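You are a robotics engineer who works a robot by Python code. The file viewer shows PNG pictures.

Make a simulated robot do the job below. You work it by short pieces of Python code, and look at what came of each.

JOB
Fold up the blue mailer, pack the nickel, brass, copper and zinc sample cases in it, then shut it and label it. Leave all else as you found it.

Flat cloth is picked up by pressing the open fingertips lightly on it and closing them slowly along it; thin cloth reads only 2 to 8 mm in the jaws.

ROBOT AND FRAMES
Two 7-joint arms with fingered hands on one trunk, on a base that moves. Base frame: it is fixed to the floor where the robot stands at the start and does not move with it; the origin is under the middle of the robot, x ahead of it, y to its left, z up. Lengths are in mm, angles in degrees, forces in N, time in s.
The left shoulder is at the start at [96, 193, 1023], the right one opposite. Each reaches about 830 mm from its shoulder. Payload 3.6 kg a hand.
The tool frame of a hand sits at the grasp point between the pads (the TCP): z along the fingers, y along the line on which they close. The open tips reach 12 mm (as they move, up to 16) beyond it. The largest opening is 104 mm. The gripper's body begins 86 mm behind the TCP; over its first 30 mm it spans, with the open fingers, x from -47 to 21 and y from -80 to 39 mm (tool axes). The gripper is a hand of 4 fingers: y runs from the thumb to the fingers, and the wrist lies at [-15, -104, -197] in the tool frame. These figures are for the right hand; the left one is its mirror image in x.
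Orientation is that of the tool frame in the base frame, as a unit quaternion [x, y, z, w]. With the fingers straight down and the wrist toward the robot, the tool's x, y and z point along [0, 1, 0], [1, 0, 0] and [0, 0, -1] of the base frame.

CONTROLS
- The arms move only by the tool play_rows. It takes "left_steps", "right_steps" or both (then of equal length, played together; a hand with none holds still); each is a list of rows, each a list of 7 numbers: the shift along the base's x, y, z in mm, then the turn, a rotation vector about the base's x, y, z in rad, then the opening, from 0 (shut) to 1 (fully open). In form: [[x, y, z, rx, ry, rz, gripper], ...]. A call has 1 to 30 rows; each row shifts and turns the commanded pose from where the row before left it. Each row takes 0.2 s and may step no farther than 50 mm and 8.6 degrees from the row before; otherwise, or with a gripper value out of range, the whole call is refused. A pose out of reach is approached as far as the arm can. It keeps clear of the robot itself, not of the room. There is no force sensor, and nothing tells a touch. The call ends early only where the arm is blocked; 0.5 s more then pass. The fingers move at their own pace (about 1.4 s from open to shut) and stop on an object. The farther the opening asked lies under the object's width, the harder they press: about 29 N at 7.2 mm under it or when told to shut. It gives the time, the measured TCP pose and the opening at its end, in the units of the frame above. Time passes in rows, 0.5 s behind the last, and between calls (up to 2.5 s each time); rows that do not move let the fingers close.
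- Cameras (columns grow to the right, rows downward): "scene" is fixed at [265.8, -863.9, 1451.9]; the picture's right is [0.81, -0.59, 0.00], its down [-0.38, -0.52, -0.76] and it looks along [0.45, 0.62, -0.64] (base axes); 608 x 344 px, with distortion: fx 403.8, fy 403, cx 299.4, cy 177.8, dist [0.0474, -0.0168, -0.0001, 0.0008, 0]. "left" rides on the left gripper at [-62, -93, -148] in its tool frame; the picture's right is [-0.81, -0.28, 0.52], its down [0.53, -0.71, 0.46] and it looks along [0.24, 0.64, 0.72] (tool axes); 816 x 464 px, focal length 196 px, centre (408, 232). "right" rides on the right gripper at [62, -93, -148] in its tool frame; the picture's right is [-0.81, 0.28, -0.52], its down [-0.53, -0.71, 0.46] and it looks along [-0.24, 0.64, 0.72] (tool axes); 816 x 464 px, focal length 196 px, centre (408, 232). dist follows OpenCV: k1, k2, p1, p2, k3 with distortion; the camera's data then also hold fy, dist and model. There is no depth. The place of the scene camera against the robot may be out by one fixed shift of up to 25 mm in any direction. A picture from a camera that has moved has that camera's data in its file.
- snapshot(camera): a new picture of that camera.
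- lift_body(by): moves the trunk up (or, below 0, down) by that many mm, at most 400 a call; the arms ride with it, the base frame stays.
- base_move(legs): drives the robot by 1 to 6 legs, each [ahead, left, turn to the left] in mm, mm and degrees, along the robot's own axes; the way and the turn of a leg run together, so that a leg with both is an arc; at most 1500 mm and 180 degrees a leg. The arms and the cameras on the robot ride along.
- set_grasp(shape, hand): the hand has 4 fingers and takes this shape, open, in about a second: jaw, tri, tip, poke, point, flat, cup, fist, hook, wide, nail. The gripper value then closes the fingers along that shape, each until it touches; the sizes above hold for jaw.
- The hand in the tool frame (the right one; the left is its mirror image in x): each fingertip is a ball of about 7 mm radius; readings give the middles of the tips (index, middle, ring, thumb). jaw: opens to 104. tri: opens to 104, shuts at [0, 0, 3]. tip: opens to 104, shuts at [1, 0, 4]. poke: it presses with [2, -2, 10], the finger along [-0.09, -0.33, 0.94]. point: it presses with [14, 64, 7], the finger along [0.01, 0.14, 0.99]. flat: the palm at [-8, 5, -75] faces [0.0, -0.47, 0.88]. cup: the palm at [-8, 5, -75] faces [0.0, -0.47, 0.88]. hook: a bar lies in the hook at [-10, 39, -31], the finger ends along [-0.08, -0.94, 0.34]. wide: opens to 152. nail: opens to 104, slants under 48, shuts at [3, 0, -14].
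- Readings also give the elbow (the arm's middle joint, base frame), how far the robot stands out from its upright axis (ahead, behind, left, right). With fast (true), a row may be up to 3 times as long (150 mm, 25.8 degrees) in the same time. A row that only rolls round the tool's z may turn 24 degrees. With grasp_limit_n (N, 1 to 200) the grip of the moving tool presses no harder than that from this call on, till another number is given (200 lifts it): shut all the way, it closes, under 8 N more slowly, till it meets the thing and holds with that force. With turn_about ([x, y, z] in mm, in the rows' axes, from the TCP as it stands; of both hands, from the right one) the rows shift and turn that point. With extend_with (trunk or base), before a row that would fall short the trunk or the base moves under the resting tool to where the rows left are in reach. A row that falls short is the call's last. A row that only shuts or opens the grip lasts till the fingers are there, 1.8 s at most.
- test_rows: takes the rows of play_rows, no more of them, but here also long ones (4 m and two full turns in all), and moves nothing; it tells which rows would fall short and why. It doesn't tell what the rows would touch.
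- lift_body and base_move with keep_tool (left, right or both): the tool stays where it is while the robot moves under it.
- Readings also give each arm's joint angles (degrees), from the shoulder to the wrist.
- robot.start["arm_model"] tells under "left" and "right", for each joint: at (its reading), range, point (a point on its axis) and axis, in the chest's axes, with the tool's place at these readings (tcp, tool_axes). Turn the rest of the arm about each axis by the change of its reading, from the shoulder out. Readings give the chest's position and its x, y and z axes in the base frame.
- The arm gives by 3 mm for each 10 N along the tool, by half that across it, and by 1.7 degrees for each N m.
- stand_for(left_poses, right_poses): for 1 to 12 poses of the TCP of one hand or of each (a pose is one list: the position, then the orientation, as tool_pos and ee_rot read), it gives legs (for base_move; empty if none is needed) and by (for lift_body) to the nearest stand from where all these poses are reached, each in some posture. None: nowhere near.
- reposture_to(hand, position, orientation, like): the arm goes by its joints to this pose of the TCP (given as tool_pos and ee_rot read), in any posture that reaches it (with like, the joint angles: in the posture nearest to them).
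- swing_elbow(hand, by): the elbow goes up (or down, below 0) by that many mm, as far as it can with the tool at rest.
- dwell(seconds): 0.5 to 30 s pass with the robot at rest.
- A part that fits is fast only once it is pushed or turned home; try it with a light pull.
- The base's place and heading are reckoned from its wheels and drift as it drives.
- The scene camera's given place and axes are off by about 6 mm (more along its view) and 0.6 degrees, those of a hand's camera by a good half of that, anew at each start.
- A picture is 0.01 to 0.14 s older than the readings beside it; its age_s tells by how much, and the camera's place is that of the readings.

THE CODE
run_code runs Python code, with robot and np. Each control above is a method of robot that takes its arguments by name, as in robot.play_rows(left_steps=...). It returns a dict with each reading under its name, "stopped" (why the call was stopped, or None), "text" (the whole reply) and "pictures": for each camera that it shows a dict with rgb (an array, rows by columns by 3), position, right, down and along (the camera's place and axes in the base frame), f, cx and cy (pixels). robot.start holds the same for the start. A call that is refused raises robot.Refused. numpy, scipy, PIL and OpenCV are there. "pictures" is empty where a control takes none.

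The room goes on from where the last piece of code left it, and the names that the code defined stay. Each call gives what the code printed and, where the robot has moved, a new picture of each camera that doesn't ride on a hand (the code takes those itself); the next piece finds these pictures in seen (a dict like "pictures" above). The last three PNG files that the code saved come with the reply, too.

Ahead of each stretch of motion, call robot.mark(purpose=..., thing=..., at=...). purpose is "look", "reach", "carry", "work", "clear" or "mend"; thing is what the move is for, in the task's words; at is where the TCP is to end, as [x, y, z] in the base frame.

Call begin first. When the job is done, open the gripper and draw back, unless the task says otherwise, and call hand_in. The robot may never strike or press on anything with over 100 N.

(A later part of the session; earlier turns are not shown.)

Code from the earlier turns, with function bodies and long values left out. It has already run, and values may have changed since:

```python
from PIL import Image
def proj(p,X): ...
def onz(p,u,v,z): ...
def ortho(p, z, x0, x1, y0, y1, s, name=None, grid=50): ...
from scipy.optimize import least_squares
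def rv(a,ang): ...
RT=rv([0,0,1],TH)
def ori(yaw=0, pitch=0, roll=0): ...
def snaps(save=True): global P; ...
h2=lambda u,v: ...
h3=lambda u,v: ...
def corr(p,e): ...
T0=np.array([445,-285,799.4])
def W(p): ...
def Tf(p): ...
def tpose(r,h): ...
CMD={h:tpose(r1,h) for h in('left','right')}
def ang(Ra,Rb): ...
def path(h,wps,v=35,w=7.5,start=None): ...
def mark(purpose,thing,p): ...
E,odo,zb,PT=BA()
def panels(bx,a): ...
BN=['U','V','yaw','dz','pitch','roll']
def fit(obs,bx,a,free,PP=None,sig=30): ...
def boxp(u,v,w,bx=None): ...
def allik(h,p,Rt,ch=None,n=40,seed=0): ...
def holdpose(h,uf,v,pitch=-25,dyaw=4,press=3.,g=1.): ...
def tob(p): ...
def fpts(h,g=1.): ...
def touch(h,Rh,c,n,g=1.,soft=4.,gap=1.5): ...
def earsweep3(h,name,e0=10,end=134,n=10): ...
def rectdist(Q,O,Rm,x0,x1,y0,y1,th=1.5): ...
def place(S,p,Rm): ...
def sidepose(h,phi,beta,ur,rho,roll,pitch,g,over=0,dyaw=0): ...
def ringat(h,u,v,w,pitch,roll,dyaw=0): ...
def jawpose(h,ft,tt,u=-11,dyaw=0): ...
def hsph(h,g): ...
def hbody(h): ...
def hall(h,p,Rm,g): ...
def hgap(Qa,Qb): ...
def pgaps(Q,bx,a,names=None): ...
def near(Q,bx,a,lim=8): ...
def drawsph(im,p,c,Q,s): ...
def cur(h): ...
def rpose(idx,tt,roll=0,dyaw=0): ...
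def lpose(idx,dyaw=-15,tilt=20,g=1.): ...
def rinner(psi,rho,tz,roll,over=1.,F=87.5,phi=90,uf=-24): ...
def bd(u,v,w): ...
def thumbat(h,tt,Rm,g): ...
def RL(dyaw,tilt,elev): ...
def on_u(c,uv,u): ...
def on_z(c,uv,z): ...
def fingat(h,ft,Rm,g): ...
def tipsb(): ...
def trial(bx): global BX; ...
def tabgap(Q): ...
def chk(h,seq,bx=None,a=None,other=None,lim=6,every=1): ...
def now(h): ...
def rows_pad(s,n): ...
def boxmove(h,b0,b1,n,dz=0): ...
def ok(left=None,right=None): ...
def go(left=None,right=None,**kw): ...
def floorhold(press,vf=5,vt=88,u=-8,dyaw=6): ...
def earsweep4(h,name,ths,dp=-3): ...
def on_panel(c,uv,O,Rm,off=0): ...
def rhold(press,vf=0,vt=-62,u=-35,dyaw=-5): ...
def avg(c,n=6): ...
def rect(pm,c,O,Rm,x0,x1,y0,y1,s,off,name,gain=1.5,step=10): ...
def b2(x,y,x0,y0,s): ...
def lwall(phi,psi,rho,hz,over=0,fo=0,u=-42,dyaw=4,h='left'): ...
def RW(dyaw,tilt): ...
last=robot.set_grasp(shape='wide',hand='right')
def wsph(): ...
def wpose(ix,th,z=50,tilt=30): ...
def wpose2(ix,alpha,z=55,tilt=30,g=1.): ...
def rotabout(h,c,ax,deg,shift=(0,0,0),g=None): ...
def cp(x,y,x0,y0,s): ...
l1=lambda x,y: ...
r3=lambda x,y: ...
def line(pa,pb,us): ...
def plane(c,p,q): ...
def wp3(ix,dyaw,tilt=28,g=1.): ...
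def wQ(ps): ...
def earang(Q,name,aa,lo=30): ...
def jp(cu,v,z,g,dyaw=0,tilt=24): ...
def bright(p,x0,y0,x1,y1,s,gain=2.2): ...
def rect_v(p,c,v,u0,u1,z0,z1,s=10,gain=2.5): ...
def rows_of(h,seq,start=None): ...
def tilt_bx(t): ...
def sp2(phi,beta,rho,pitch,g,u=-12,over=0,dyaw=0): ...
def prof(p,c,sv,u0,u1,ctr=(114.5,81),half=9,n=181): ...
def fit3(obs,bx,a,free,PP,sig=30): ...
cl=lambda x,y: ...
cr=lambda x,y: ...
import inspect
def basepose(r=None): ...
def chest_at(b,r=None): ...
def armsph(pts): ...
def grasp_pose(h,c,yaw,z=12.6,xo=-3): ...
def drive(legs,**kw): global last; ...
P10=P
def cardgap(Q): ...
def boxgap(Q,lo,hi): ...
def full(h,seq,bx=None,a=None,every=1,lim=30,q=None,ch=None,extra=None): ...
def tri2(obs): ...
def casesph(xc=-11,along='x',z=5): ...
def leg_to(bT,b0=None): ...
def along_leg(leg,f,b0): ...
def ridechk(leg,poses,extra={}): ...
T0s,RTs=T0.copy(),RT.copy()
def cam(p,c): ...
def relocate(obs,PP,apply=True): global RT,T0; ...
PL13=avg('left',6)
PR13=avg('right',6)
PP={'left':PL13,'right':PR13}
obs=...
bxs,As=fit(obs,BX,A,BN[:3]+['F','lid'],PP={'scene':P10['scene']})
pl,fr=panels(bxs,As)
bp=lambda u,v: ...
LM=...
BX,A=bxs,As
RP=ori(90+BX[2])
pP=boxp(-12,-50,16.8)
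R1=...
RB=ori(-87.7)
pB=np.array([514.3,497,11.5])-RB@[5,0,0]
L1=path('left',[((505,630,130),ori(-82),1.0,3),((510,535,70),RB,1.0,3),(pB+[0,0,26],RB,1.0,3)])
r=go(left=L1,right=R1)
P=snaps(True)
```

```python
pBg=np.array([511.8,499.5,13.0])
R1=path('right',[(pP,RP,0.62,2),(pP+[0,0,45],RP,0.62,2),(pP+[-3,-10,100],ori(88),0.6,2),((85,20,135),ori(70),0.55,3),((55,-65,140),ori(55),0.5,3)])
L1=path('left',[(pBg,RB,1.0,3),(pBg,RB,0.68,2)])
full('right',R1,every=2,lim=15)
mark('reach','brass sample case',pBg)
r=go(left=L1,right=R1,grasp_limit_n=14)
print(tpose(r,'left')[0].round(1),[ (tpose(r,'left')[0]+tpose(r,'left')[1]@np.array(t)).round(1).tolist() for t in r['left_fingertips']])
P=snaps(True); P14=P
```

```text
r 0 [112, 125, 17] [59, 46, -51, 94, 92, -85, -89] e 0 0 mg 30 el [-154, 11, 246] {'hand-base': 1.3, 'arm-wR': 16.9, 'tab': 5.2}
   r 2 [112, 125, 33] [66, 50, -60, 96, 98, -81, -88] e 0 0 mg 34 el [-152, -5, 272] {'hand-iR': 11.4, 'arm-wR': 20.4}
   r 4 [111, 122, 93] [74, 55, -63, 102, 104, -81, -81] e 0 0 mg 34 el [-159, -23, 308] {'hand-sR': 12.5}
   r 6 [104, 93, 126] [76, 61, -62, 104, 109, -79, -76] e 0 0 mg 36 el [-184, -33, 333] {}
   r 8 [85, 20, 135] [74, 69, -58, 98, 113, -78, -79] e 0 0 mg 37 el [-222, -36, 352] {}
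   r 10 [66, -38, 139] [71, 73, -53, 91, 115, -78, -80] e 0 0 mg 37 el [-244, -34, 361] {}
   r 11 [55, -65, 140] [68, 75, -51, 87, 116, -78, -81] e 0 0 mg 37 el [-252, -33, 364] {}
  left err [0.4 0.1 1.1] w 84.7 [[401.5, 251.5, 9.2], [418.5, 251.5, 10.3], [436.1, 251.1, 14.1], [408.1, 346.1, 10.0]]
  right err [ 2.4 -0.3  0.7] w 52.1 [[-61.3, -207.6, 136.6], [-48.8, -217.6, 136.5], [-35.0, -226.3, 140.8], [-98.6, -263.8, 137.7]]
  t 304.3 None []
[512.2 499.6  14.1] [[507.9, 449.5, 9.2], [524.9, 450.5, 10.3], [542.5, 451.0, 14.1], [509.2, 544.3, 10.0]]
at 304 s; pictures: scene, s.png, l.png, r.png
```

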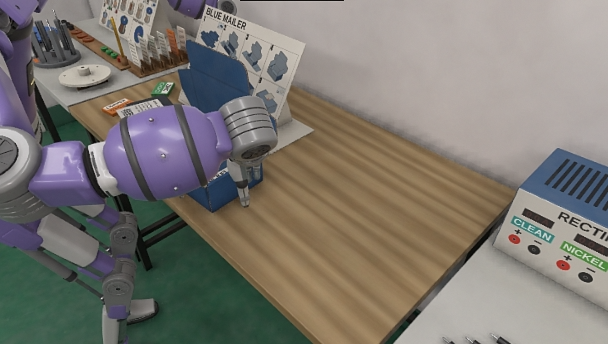

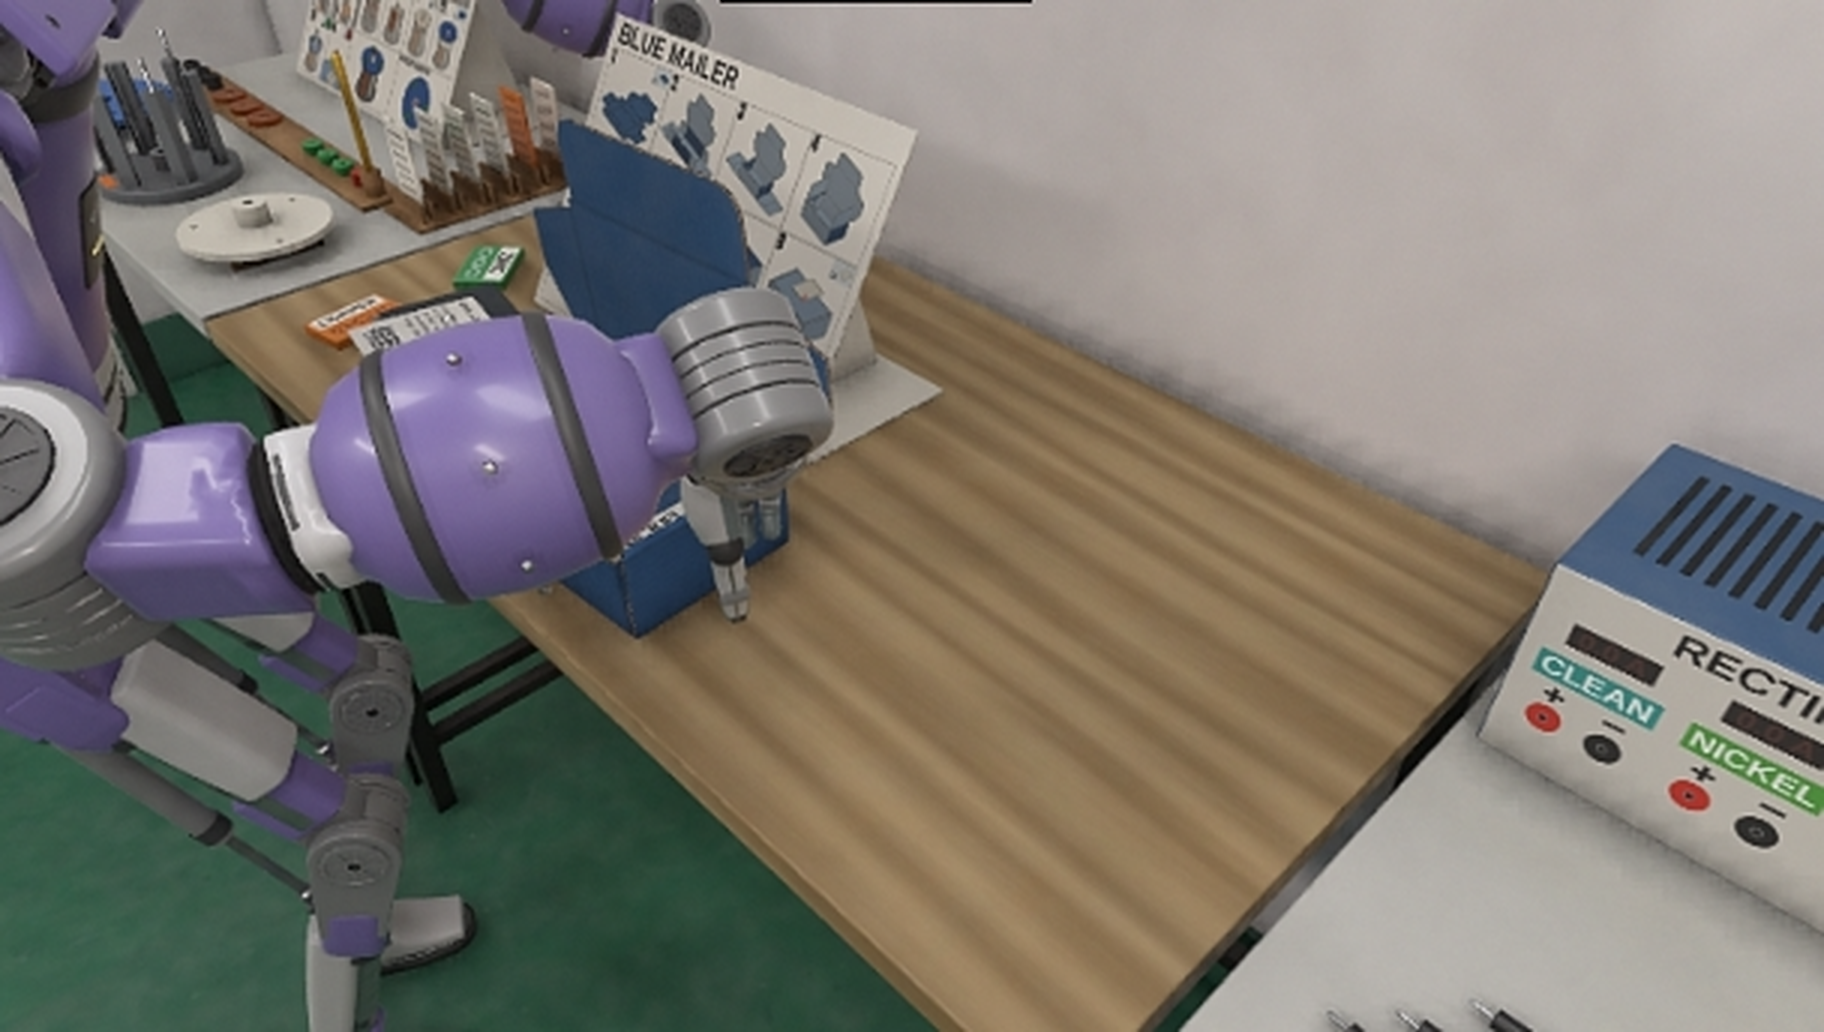

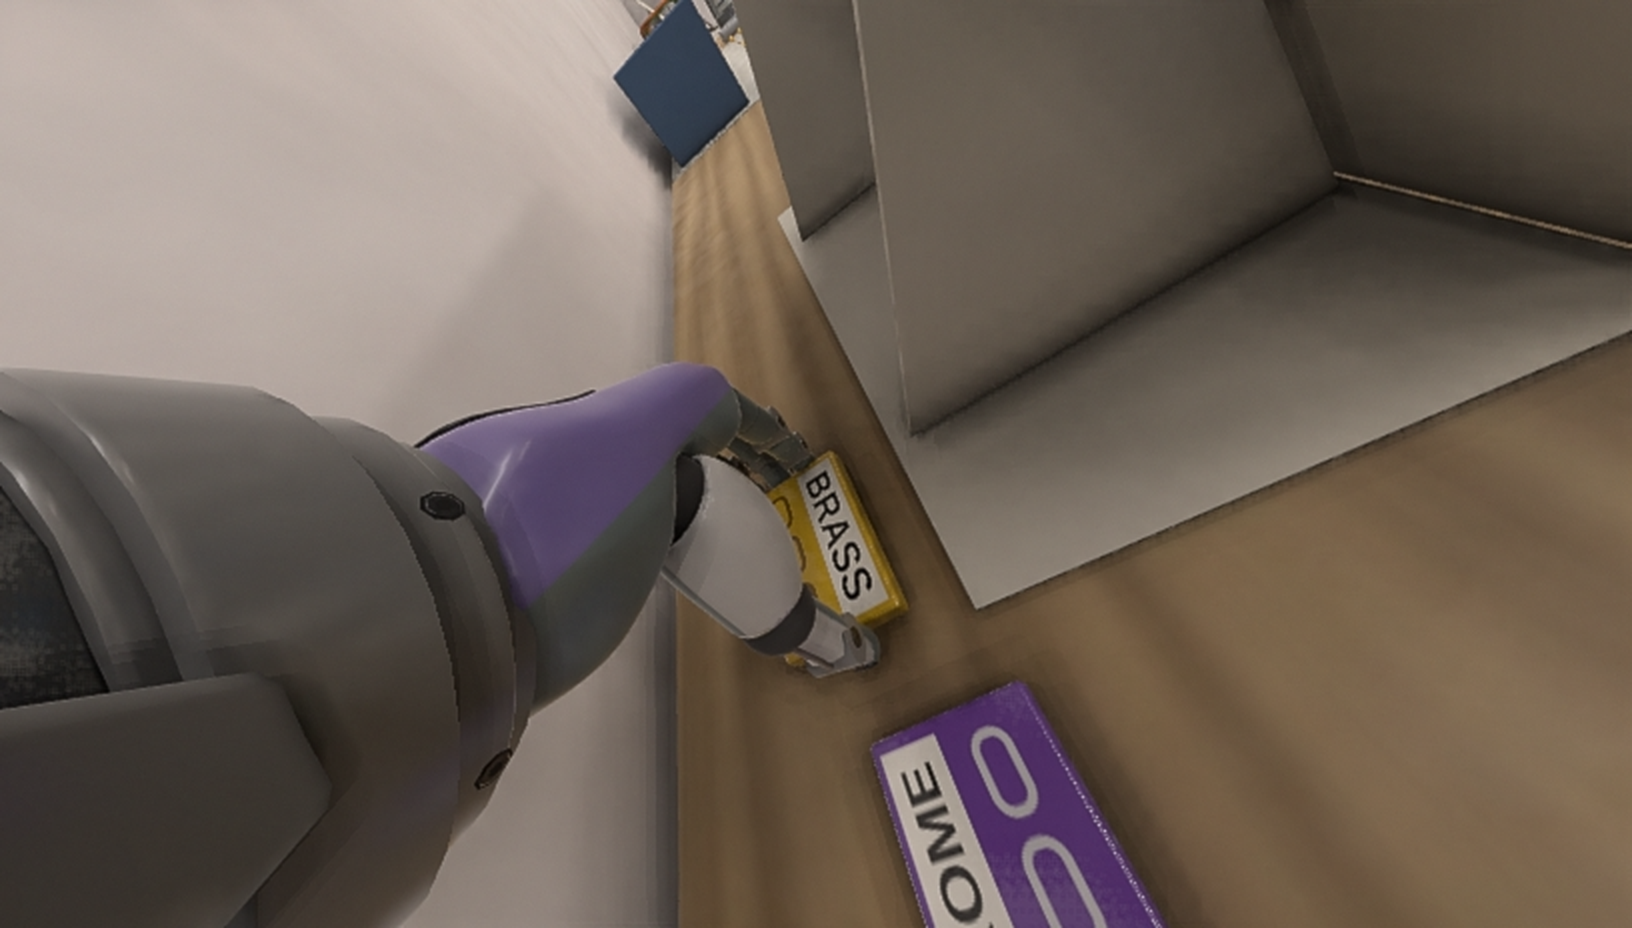

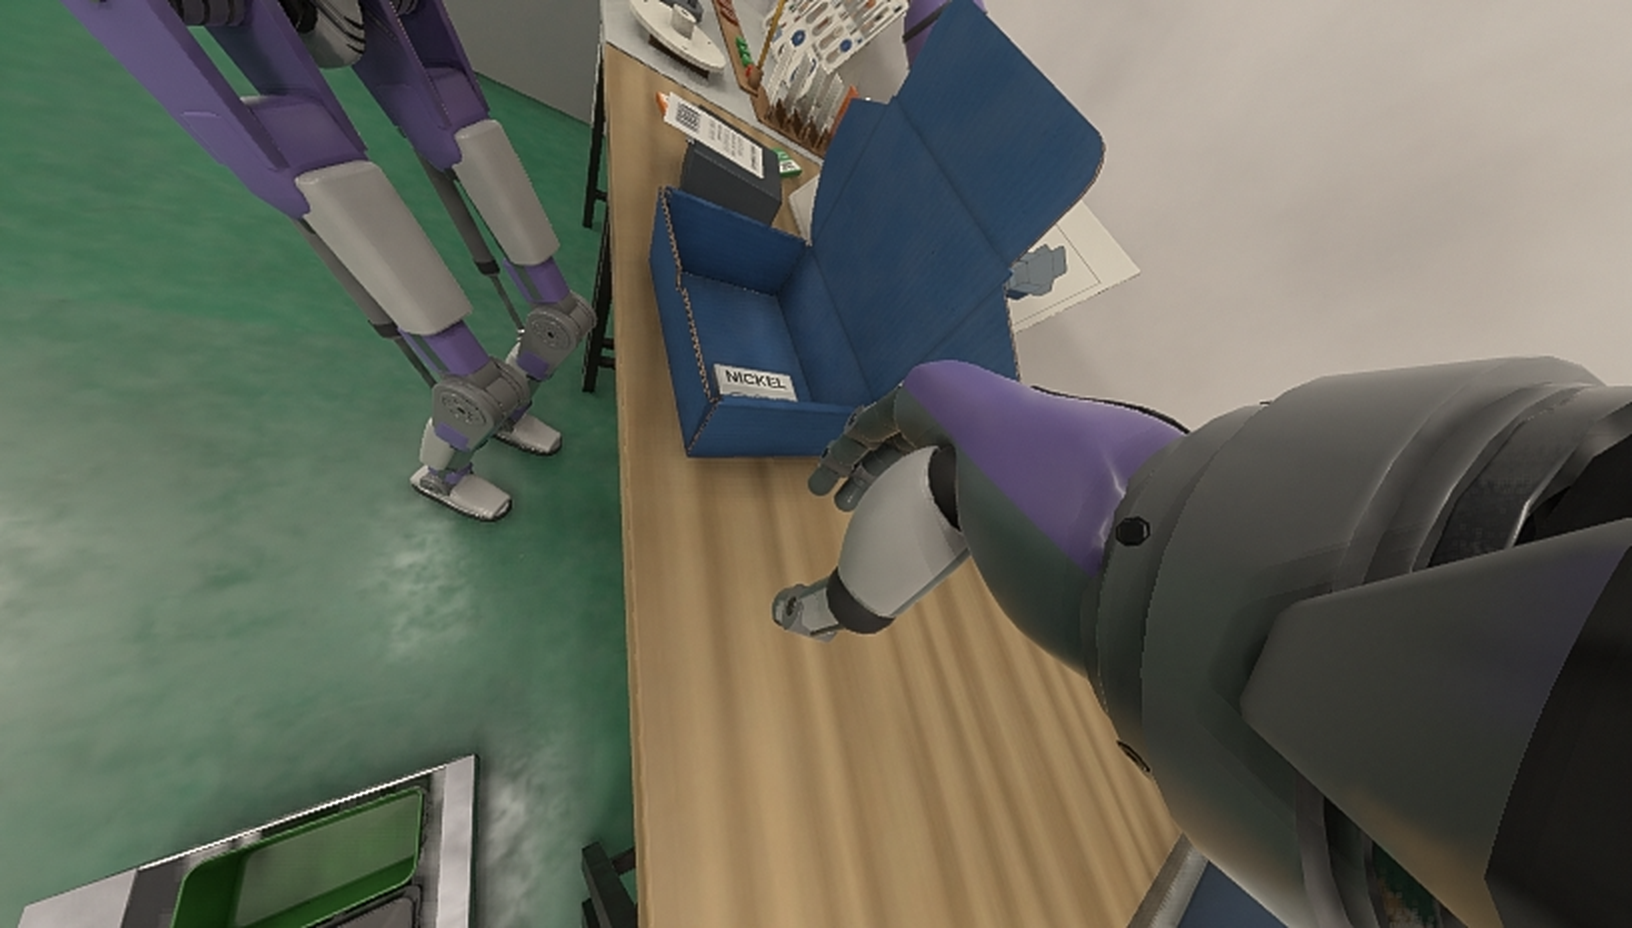

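```python
cB=casesph(xc=4,along='y',z=6)
pPB=boxp(-10,42,17.5); RPL=ori(-90+BX[2])
mark('carry','brass sample case',pPB)
r=go(left=path('left',[(pBg+[0,3,20],RB,0.68,2)]))
p_=avg('left',3); Image.fromarray(np.asarray(bright(p_,340,200,480,350,7,1.5))).save('a.png')
L1=path('left',[((507,585,68),RB,0.68,3),((470,662,100),RB,0.68,3),((330,690,118),ori(-88.5),0.68,4)])
ql=full('left',L1,extra=cB,lim=40)
leg=leg_to(np.array([-325,345,-27.])); print(leg)
ridechk(leg,{'left':(L1[-1],ql),'right':((*CMD['right'],0.5),np.array(last['right_joint angles']))},{'left':cB})
```

```text
left err [-1.1 -1.2 -0.4] w 84.7 [[400.1, 253.2, 27.7], [417.1, 253.2, 28.8], [434.7, 252.8, 32.6], [406.8, 347.8, 28.5]]
  right err [ 2.3 -0.   0.7] w 52.1 [[-61.3, -207.3, 136.6], [-48.9, -217.4, 136.4], [-35.1, -226.1, 140.8], [-98.7, -263.6, 137.8]]
  t 305.0 None []
   l 0 [511, 531, 45] [91, 59, -91, 59, -49, 53, 101] e 0 0 mg 56 el [276, 740, 355] {'tab': 30.9}
   l 1 [510, 558, 57] [88, 62, -86, 60, -52, 56, 100] e 0 0 mg 58 el [267, 758, 357] {}
   l 2 [507, 585, 68] [87, 66, -82, 61, -52, 59, 99] e 0 0 mg 56 el [258, 774, 361] {}
   l 3 [500, 614, 80] [85, 70, -79, 63, -52, 61, 98] e 0 0 mg 54 el [246, 793, 368] {}
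   l 4 [487, 643, 91] [82, 75, -77, 67, -52, 62, 97] e 0 0 mg 53 el [230, 814, 377] {}
   l 5 [470, 662, 100] [80, 80, -75, 72, -51, 62, 96] e 0 0 mg 53 el [214, 833, 387] {}
   l 6 [447, 673, 106] [76, 85, -73, 78, -49, 60, 96] e 0 0 mg 55 el [195, 850, 400] {}
   l 7 [415, 682, 112] [72, 92, -72, 87, -47, 56, 96] e 0 0 mg 55 el [172, 868, 421] {'rack': 32.7}
   l 8 [376, 688, 116] [67, 99, -73, 97, -43, 51, 94] e 0 0 mg 47 el [147, 881, 448] {'rack': 26.6}
   l 9 [330, 690, 118] [63, 107, -75, 107, -39, 44, 90] e 0 0 mg 37 el [122, 889, 478] {'rack': 24.4}
[np.float64(-104.9789441774344), np.float64(-190.55483922888232), np.float64(2.1305824514323817)]
f 0.17 [-173.  444.  -29.]
   l 0 [298, 674, 118] [61, 107, -73, 107, -38, 44, 89] e 0 0 mg 37 el [91, 870, 481] {'rack': 40.8}
   r 0 [28, -83, 140] [53, 68, -27, 87, 107, -86, -78] e 0 0 mg 29 el [-276, -43, 327] {}
f 0.33 [-204.  425.  -28.]
   l 0 [266, 657, 118] [61, 107, -73, 107, -38, 44, 89] e 0 0 mg 37 el [58, 852, 481] {}
   r 0 [0, -101, 140] [53, 68, -27, 87, 107, -86, -78] e 0 0 mg 29 el [-303, -63, 327] {}
f 0.5 [-234.  405.  -28.]
   l 0 [234, 640, 118] [61, 107, -73, 107, -38, 44, 89] e 0 0 mg 37 el [24, 834, 481] {}
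   r 0 [-27, -120, 140] [53, 68, -27, 87, 107, -86, -78] e 0 0 mg 29 el [-331, -83, 327] {}
f 0.67 [-265.  385.  -28.]
   l 0 [202, 623, 118] [61, 107, -73, 107, -38, 44, 89] e 0 0 mg 37 el [-9, 816, 481] {}
   r 0 [-54, -138, 140] [53, 68, -27, 87, 107, -86, -78] e 0 0 mg 29 el [-358, -104, 327] {}
f 0.83 [-295.  365.  -27.]
   l 0 [171, 606, 118] [61, 107, -73, 107, -38, 44, 89] e 0 0 mg 37 el [-41, 797, 481] {}
   r 0 [-81, -157, 140] [53, 68, -27, 87, 107, -86, -78] e 0 0 mg 29 el [-385, -125, 327] {}
f 1.0 [-325.  345.  -27.]
   l 0 [139, 589, 118] [61, 107, -73, 107, -38, 44, 89] e 0 0 mg 37 el [-74, 778, 481] {'disp': 41.7}
   r 0 [-108, -176, 140] [53, 68, -27, 87, 107, -86, -78] e 0 0 mg 29 el [-412, -145, 327] {}
at 305 s; pictures: scene, a.png
```

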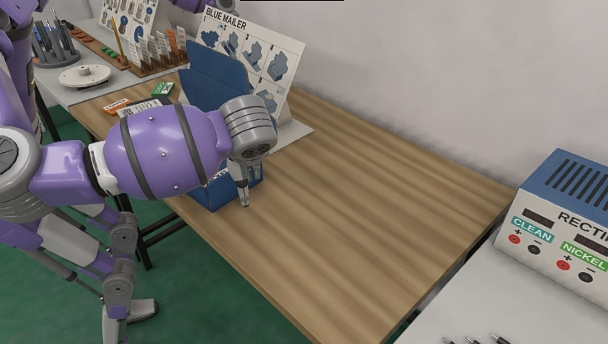

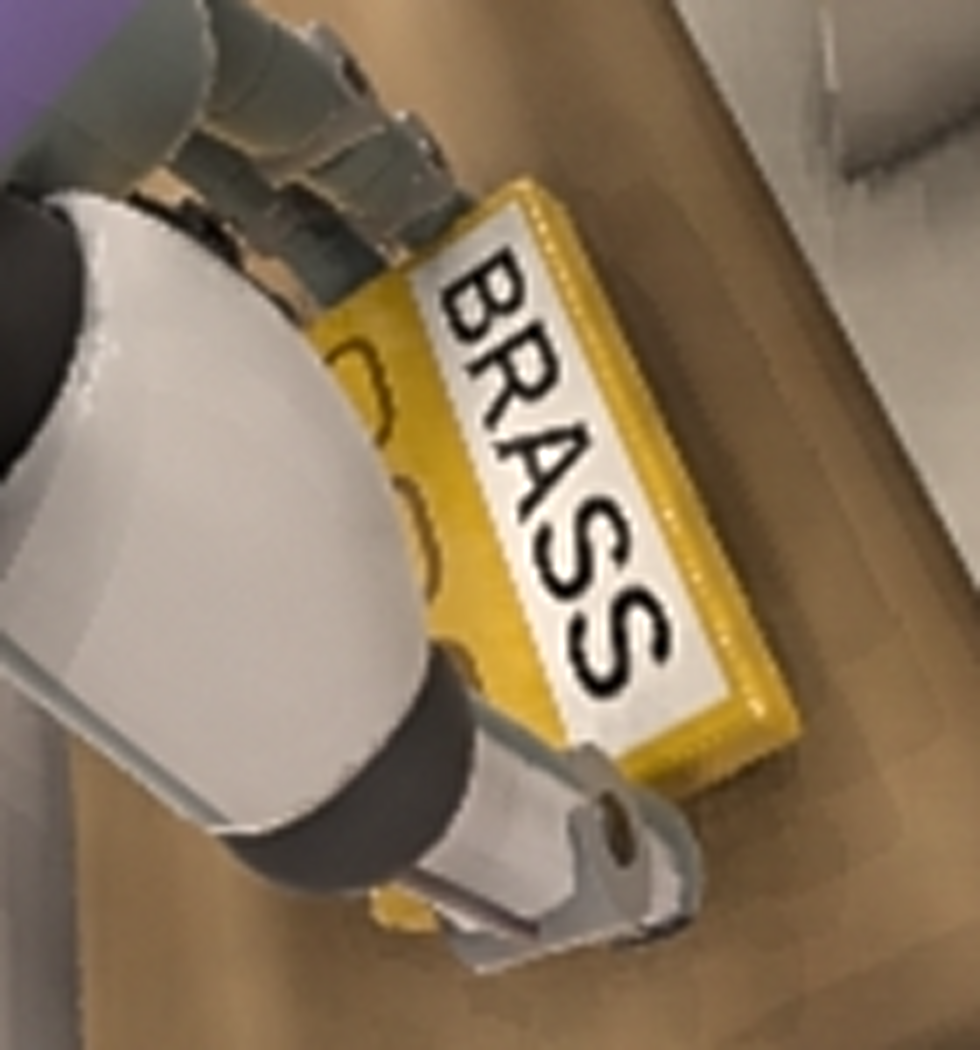

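```python
L1=path('left',[((507,585,68),RB,0.68,3),((470,660,100),RB,0.68,3),((350,686,120),ori(-88.5),0.68,4)])
mark('carry','brass sample case',pPB)
r=go(left=L1)
if not r['stopped'] and r['left_gripper_width']>80:
    r=drive([leg]); print(r['left_gripper_width'],r['left_joint angles'],r['right_joint angles'])
P=snaps(True); P15=P
```

```text
left err [-1.1  3.5 -0.1] w 84.5 [[248.4, 450.4, 114.7], [265.4, 450.2, 115.8], [282.9, 449.5, 119.8], [257.7, 545.1, 117.1]]
  right err [ 2.3 -0.   0.8] w 52.1 [[-61.3, -207.3, 136.7], [-48.9, -217.4, 136.5], [-35.1, -226.1, 140.9], [-98.7, -263.6, 137.9]]
  t 307.5 None []
stopped None base [-322.5  351.4  -27. ] t 309.6 [('left', array([157.9, 590. , 119.6])), ('right', array([-108.4, -173.1,  140. ]))]
85.9 [99.7, 103.2, -100.2, 102.8, -52.0, 53.5, 99.5] [51.8, 66.4, -24.0, 86.4, 105.4, -87.2, -77.3]
at 310 s; pictures: scene, s.png, l.png, r.png
```

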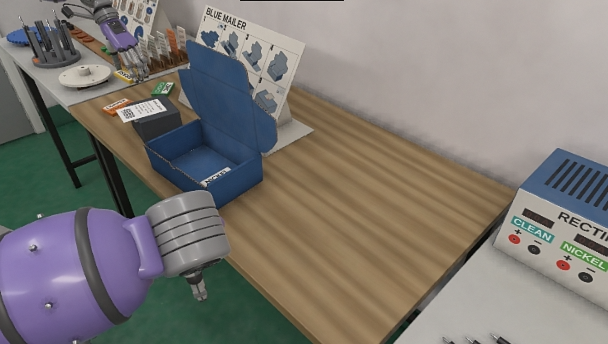

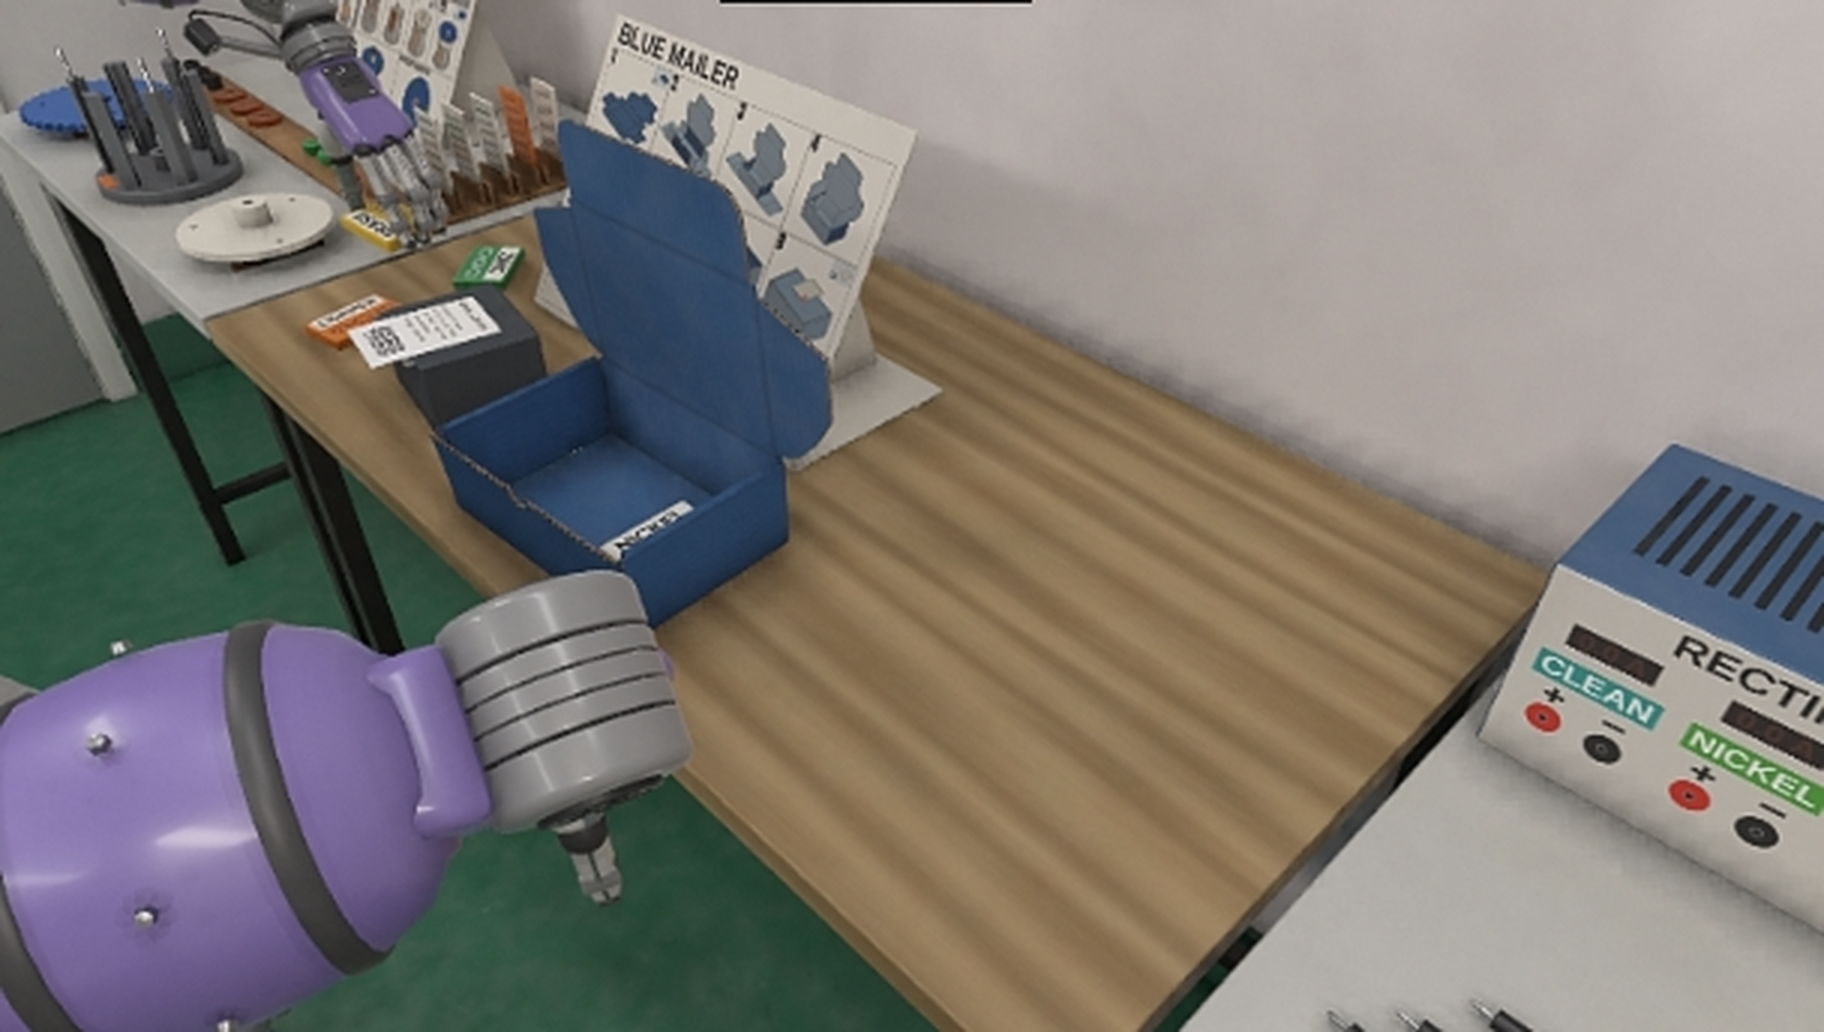

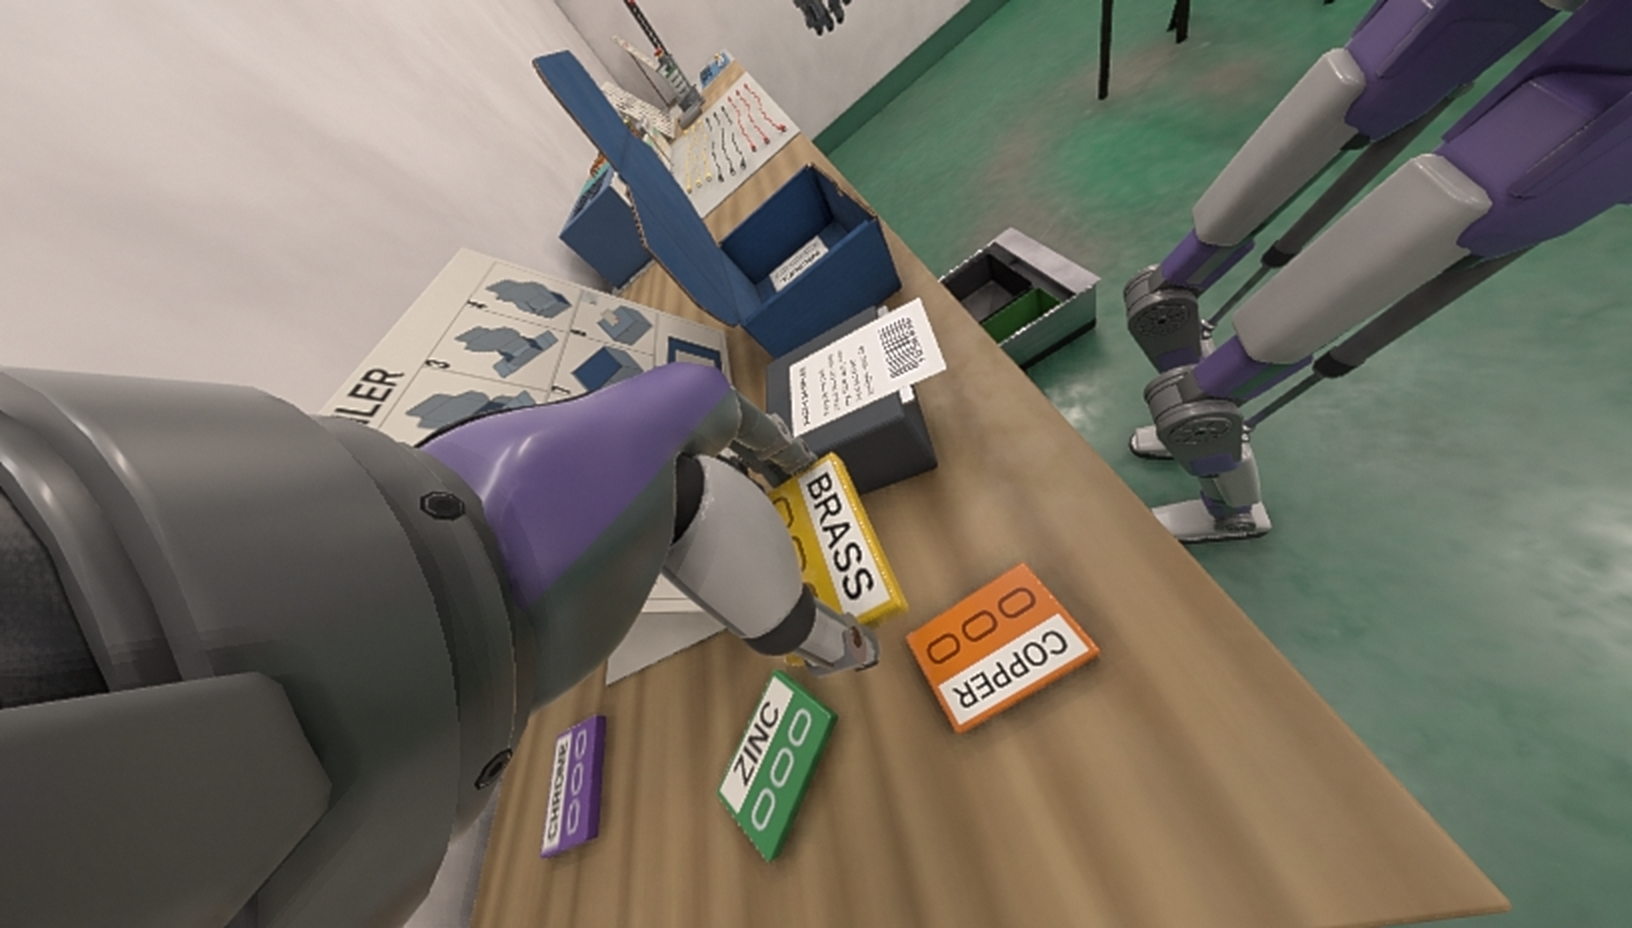

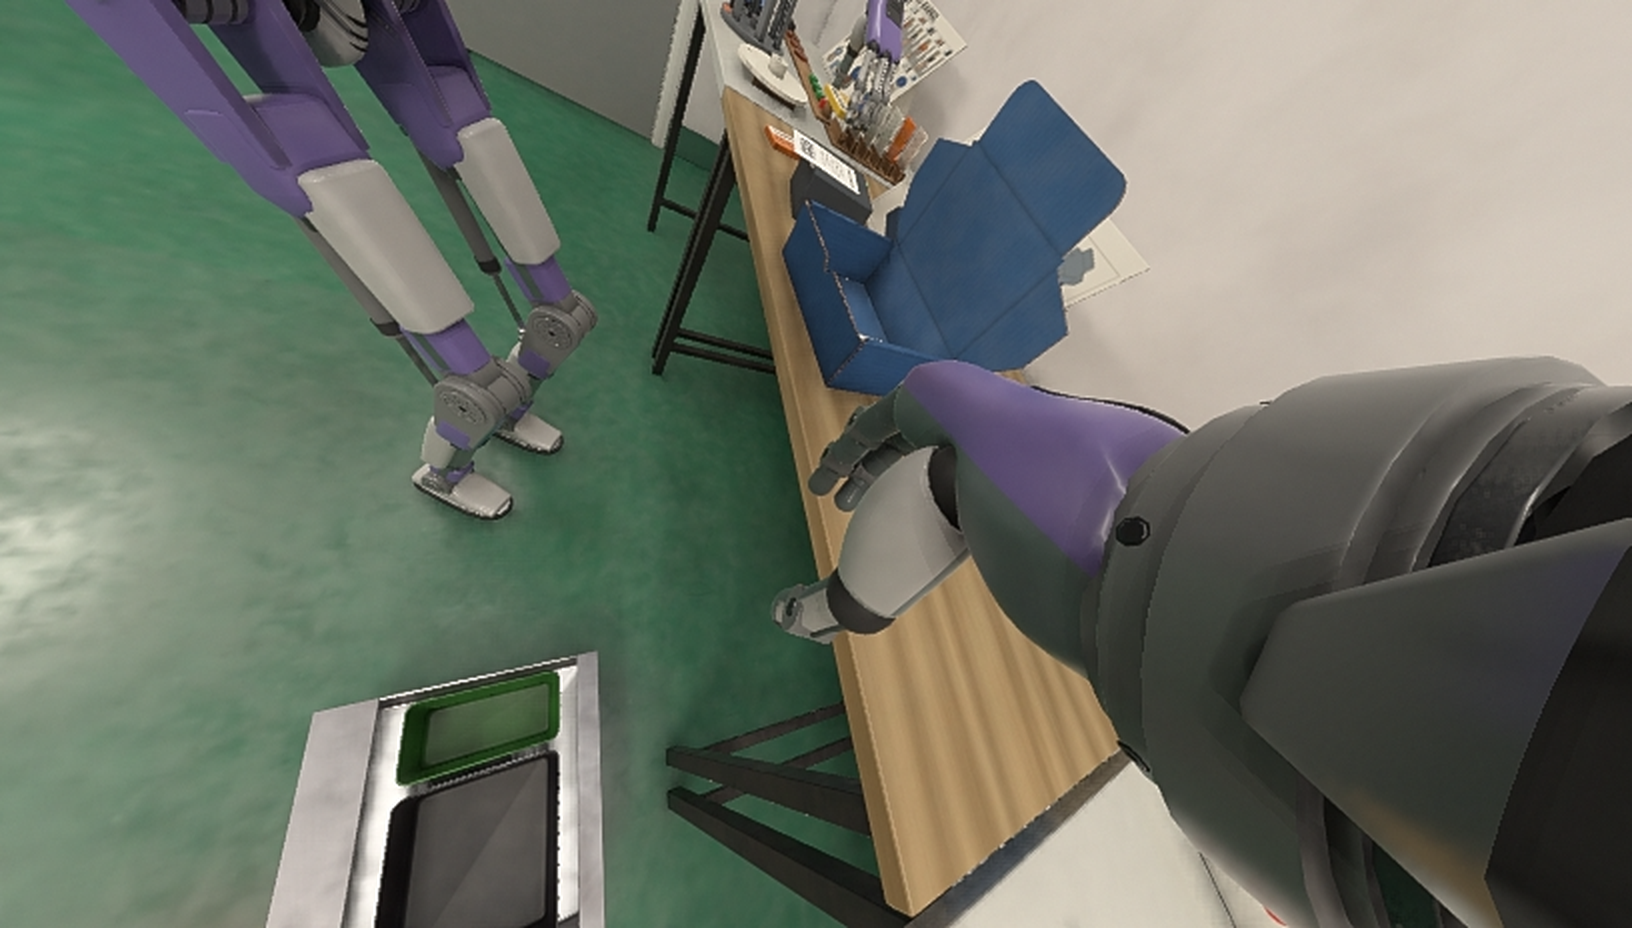

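```python
PL15=avg('left',5); PR15=avg('right',5); PP={'left':PL15,'right':PR15}
pl,fr=panels(BX,A); bp=lambda u,v: fr['base'][0]+fr['base'][1]@[u,v,-2.3]
LM=[('left',(416.4,132.8,264),(462,249)),('left',(286,693,11),(765,858)),('left',(225,637,11),(837,714)),('left',(163,612,11),(907,636)),('left',(82,598,11),(1023,565)),('left',bp(-78.2,119),(901,285)),('left',pl['F'][3],(810,165)),('left',pl['F'][2],(876,214)),
('right',bp(-78.2,-119),(828,387)),('right',bp(-78.2,119),(784,254)),('right',pl['F'][2],(806,201)),('right',pl['F'][3],(864,339)),('right',(416.4,132.8,264),(1149,268))]
relocate(LM,PP)
Cl=cam(PL15,'left')
cop=np.array([onz(Cl,*h2(*uv),11.5) for uv in [(907,636),(1023,565),(1098,651),(958,729)]]); zn=np.array([onz(Cl,*h2(*uv),11.5) for uv in [(777,671),(836,713),(766,859),(719,793)]])
for c in(cop,zn): print(c.round(1).tolist(),c.mean(0).round(1),np.linalg.norm(np.roll(c,1,0)-c,axis=1).round(1),[round(np.degrees(np.arctan2(*(c[i]-c[i-1])[1::-1])),1) for i in range(4)])
print('nickel far corners',[tob(onz(Cl,*h2(*uv),16)).round(1) for uv in [(767,275),(820,236)]])
Cs=cam(P['scene'],'scene'); print('nickel near corners',[tob(onz(Cs,*h3(*uv),16)).round(1) for uv in [(601,547),(684,501)]])
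pPB=boxp(-10,44,17.8)
L1=path('left',[((112,430,122),RPL,0.68,4),(pPB+[-2,22,98],RPL,0.68,5),(pPB+[0,0,66],RPL,0.68,1),(pPB+[0,0,20],RPL,0.68,2),(pPB,RPL,0.68,2)])
Lc=[(p,Rm,0.82) for p,Rm,g in L1]+[(pPB,RPL,0.96)]
full('left',Lc,extra=cB,lim=25)
Q=hall('left',pPB,RPL,0.96); Qb=np.array([tob(x[:3]) for x in Q]); m=Qb[:,2]-Q[:,3]<18; print('low parts v',(Qb[m,1]-Q[m,3]).min(),(Qb[m,1]+Q[m,3]).max())
```

```text
drift [ 1.19  0.3  -0.06] at box [1.4 0.2 0. ] res [0.9, 2.7, 1.5, 0.3, 2.2, 1.3, 1.5, 1.6, 0.8, 2.3, 2.3, 0.4, 1.0]
[[162.9, 611.8, 11.5], [82.6, 600.6, 11.5], [73.9, 651.4, 11.5], [154.2, 663.4, 11.5]] [118.4 631.8  11.5] [52.3 81.1 51.6 81.2] [np.float64(-80.4), np.float64(-172.1), np.float64(99.6), np.float64(8.5)]
[[261.6, 600.2, 11.5], [223.1, 636.9, 11.5], [288.7, 692.8, 11.5], [321.3, 656.1, 11.5]] [273.7 646.5  11.5] [81.8 53.2 86.2 49.1] [np.float64(-136.9), np.float64(136.4), np.float64(40.4), np.float64(-48.4)]
nickel far corners [array([ 46.1, -83. ,  16. ]), array([-43.8, -70. ,  16. ])]
nickel near corners [array([-39.4, -25.5,  16. ]), array([ 42.9, -27.9,  16. ])]
   l 0 [141, 549, 121] [89, 102, -92, 110, -55, 47, 106] e 0 0 mg 34 el [-78, 785, 442] {}
   l 1 [127, 509, 122] [81, 100, -84, 117, -60, 41, 116] e 0 0 mg 27 el [-66, 780, 444] {}
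   l 2 [117, 469, 122] [75, 97, -78, 122, -69, 38, 128] e 0 0 mg 22 el [-49, 772, 438] {}
   l 3 [112, 430, 122] [72, 92, -73, 125, -79, 38, 141] e 0 0 mg 19 el [-29, 761, 421] {}
   l 4 [110, 390, 122] [72, 85, -70, 126, -89, 41, 154] e 0 0 mg 18 el [-5, 744, 398] {}
   l 5 [109, 348, 121] [70, 77, -66, 125, -98, 45, 164] e 0 0 mg 8 el [18, 720, 370] {}
   l 6 [108, 308, 120] [66, 67, -58, 124, -105, 52, 170] e 0 0 mg 2 el [35, 690, 334] {'hand-sL': 24.4}
   l 7 [107, 271, 118] [58, 56, -46, 121, -111, 63, 172] e 0 0 mg 0 el [37, 653, 282] {'hand-sL': 22.7}
   l 8 [107, 241, 116] [51, 42, -35, 119, -119, 75, 169] e 0 0 mg 3 el [22, 605, 225] {'hand-sL': 21.3}
   l 9 [109, 219, 84] [44, 30, -27, 113, -127, 80, 161] e 0 0 mg 11 el [-10, 563, 179] {'hand-sL': 8.1, 'arm-tuck': 25.2}
   l 10 [109, 219, 57] [40, 25, -23, 111, -131, 81, 154] e 0 0 mg 18 el [-36, 550, 159] {'hand-iL': 8.1, 'arm-tuck': 26.2}
   l 11 [109, 219, 38] [37, 22, -21, 108, -133, 80, 151] e 0 0 mg 21 el [-51, 543, 150] {'hand-iL': 8.1, 'arm-wL': 22.0, 'tab': 23.7}
   l 12 [109, 219, 25] [36, 21, -21, 107, -134, 79, 148] e 0 0 mg 24 el [-58, 541, 146] {'hand-base': 7.2, 'arm-wL': 19.0, 'tab': 11.1}
   l 13 [109, 219, 18] [35, 21, -20, 106, -135, 78, 147] e 0 0 mg 25 el [-62, 540, 145] {'hand-base': -0.2, 'arm-wL': 18.1, 'tab': 3.7}
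   l 14 [109, 219, 18] [35, 21, -20, 106, -135, 78, 147] e 0 0 mg 25 el [-62, 539, 144] {'hand-base': -0.2, 'arm-wL': 18.1, 'tab': 3.7}
low parts v -23.292000000000005 109.22
at 310 s; pictures: none, as the robot has not moved
```

```python
pPB=boxp(-10,42,18.0)
L1=path('left',[((116,430,124),RPL,0.68,4),(pPB+[-1,22,102],RPL,0.68,5),(pPB+[0,0,68],RPL,0.68,1),(pPB+[0,0,20],RPL,0.68,2),(pPB,RPL,0.68,2)])
mark('carry','brass sample case',pPB)
r=go(left=L1); print(r['left_joint angles'],Tf(r['left_elbow']).round(),ang(tpose(r,'left')[1],RPL))
P=snaps(True)
```

```text
left err [-1.   0.5  1.1] w 86.7 [[-17.1, -8.8, 14.4], [-0.6, -7.8, 13.8], [17.2, -7.4, 18.8], [-11.9, 87.5, 15.0]]
  right err [1.1 0.4 1.1] w 52.1 [[-233.9, -305.3, 137.0], [-221.1, -315.0, 136.9], [-207.0, -323.1, 141.2], [-269.2, -362.9, 138.2]]
  t 313.6 None []
[50.9, 39.7, -47.9, 105.9, -123.6, 59.1, 164.5] [ 18. 592. 212.] 0.35091700033028367
at 314 s; pictures: scene, s.png, l.png, r.png
```

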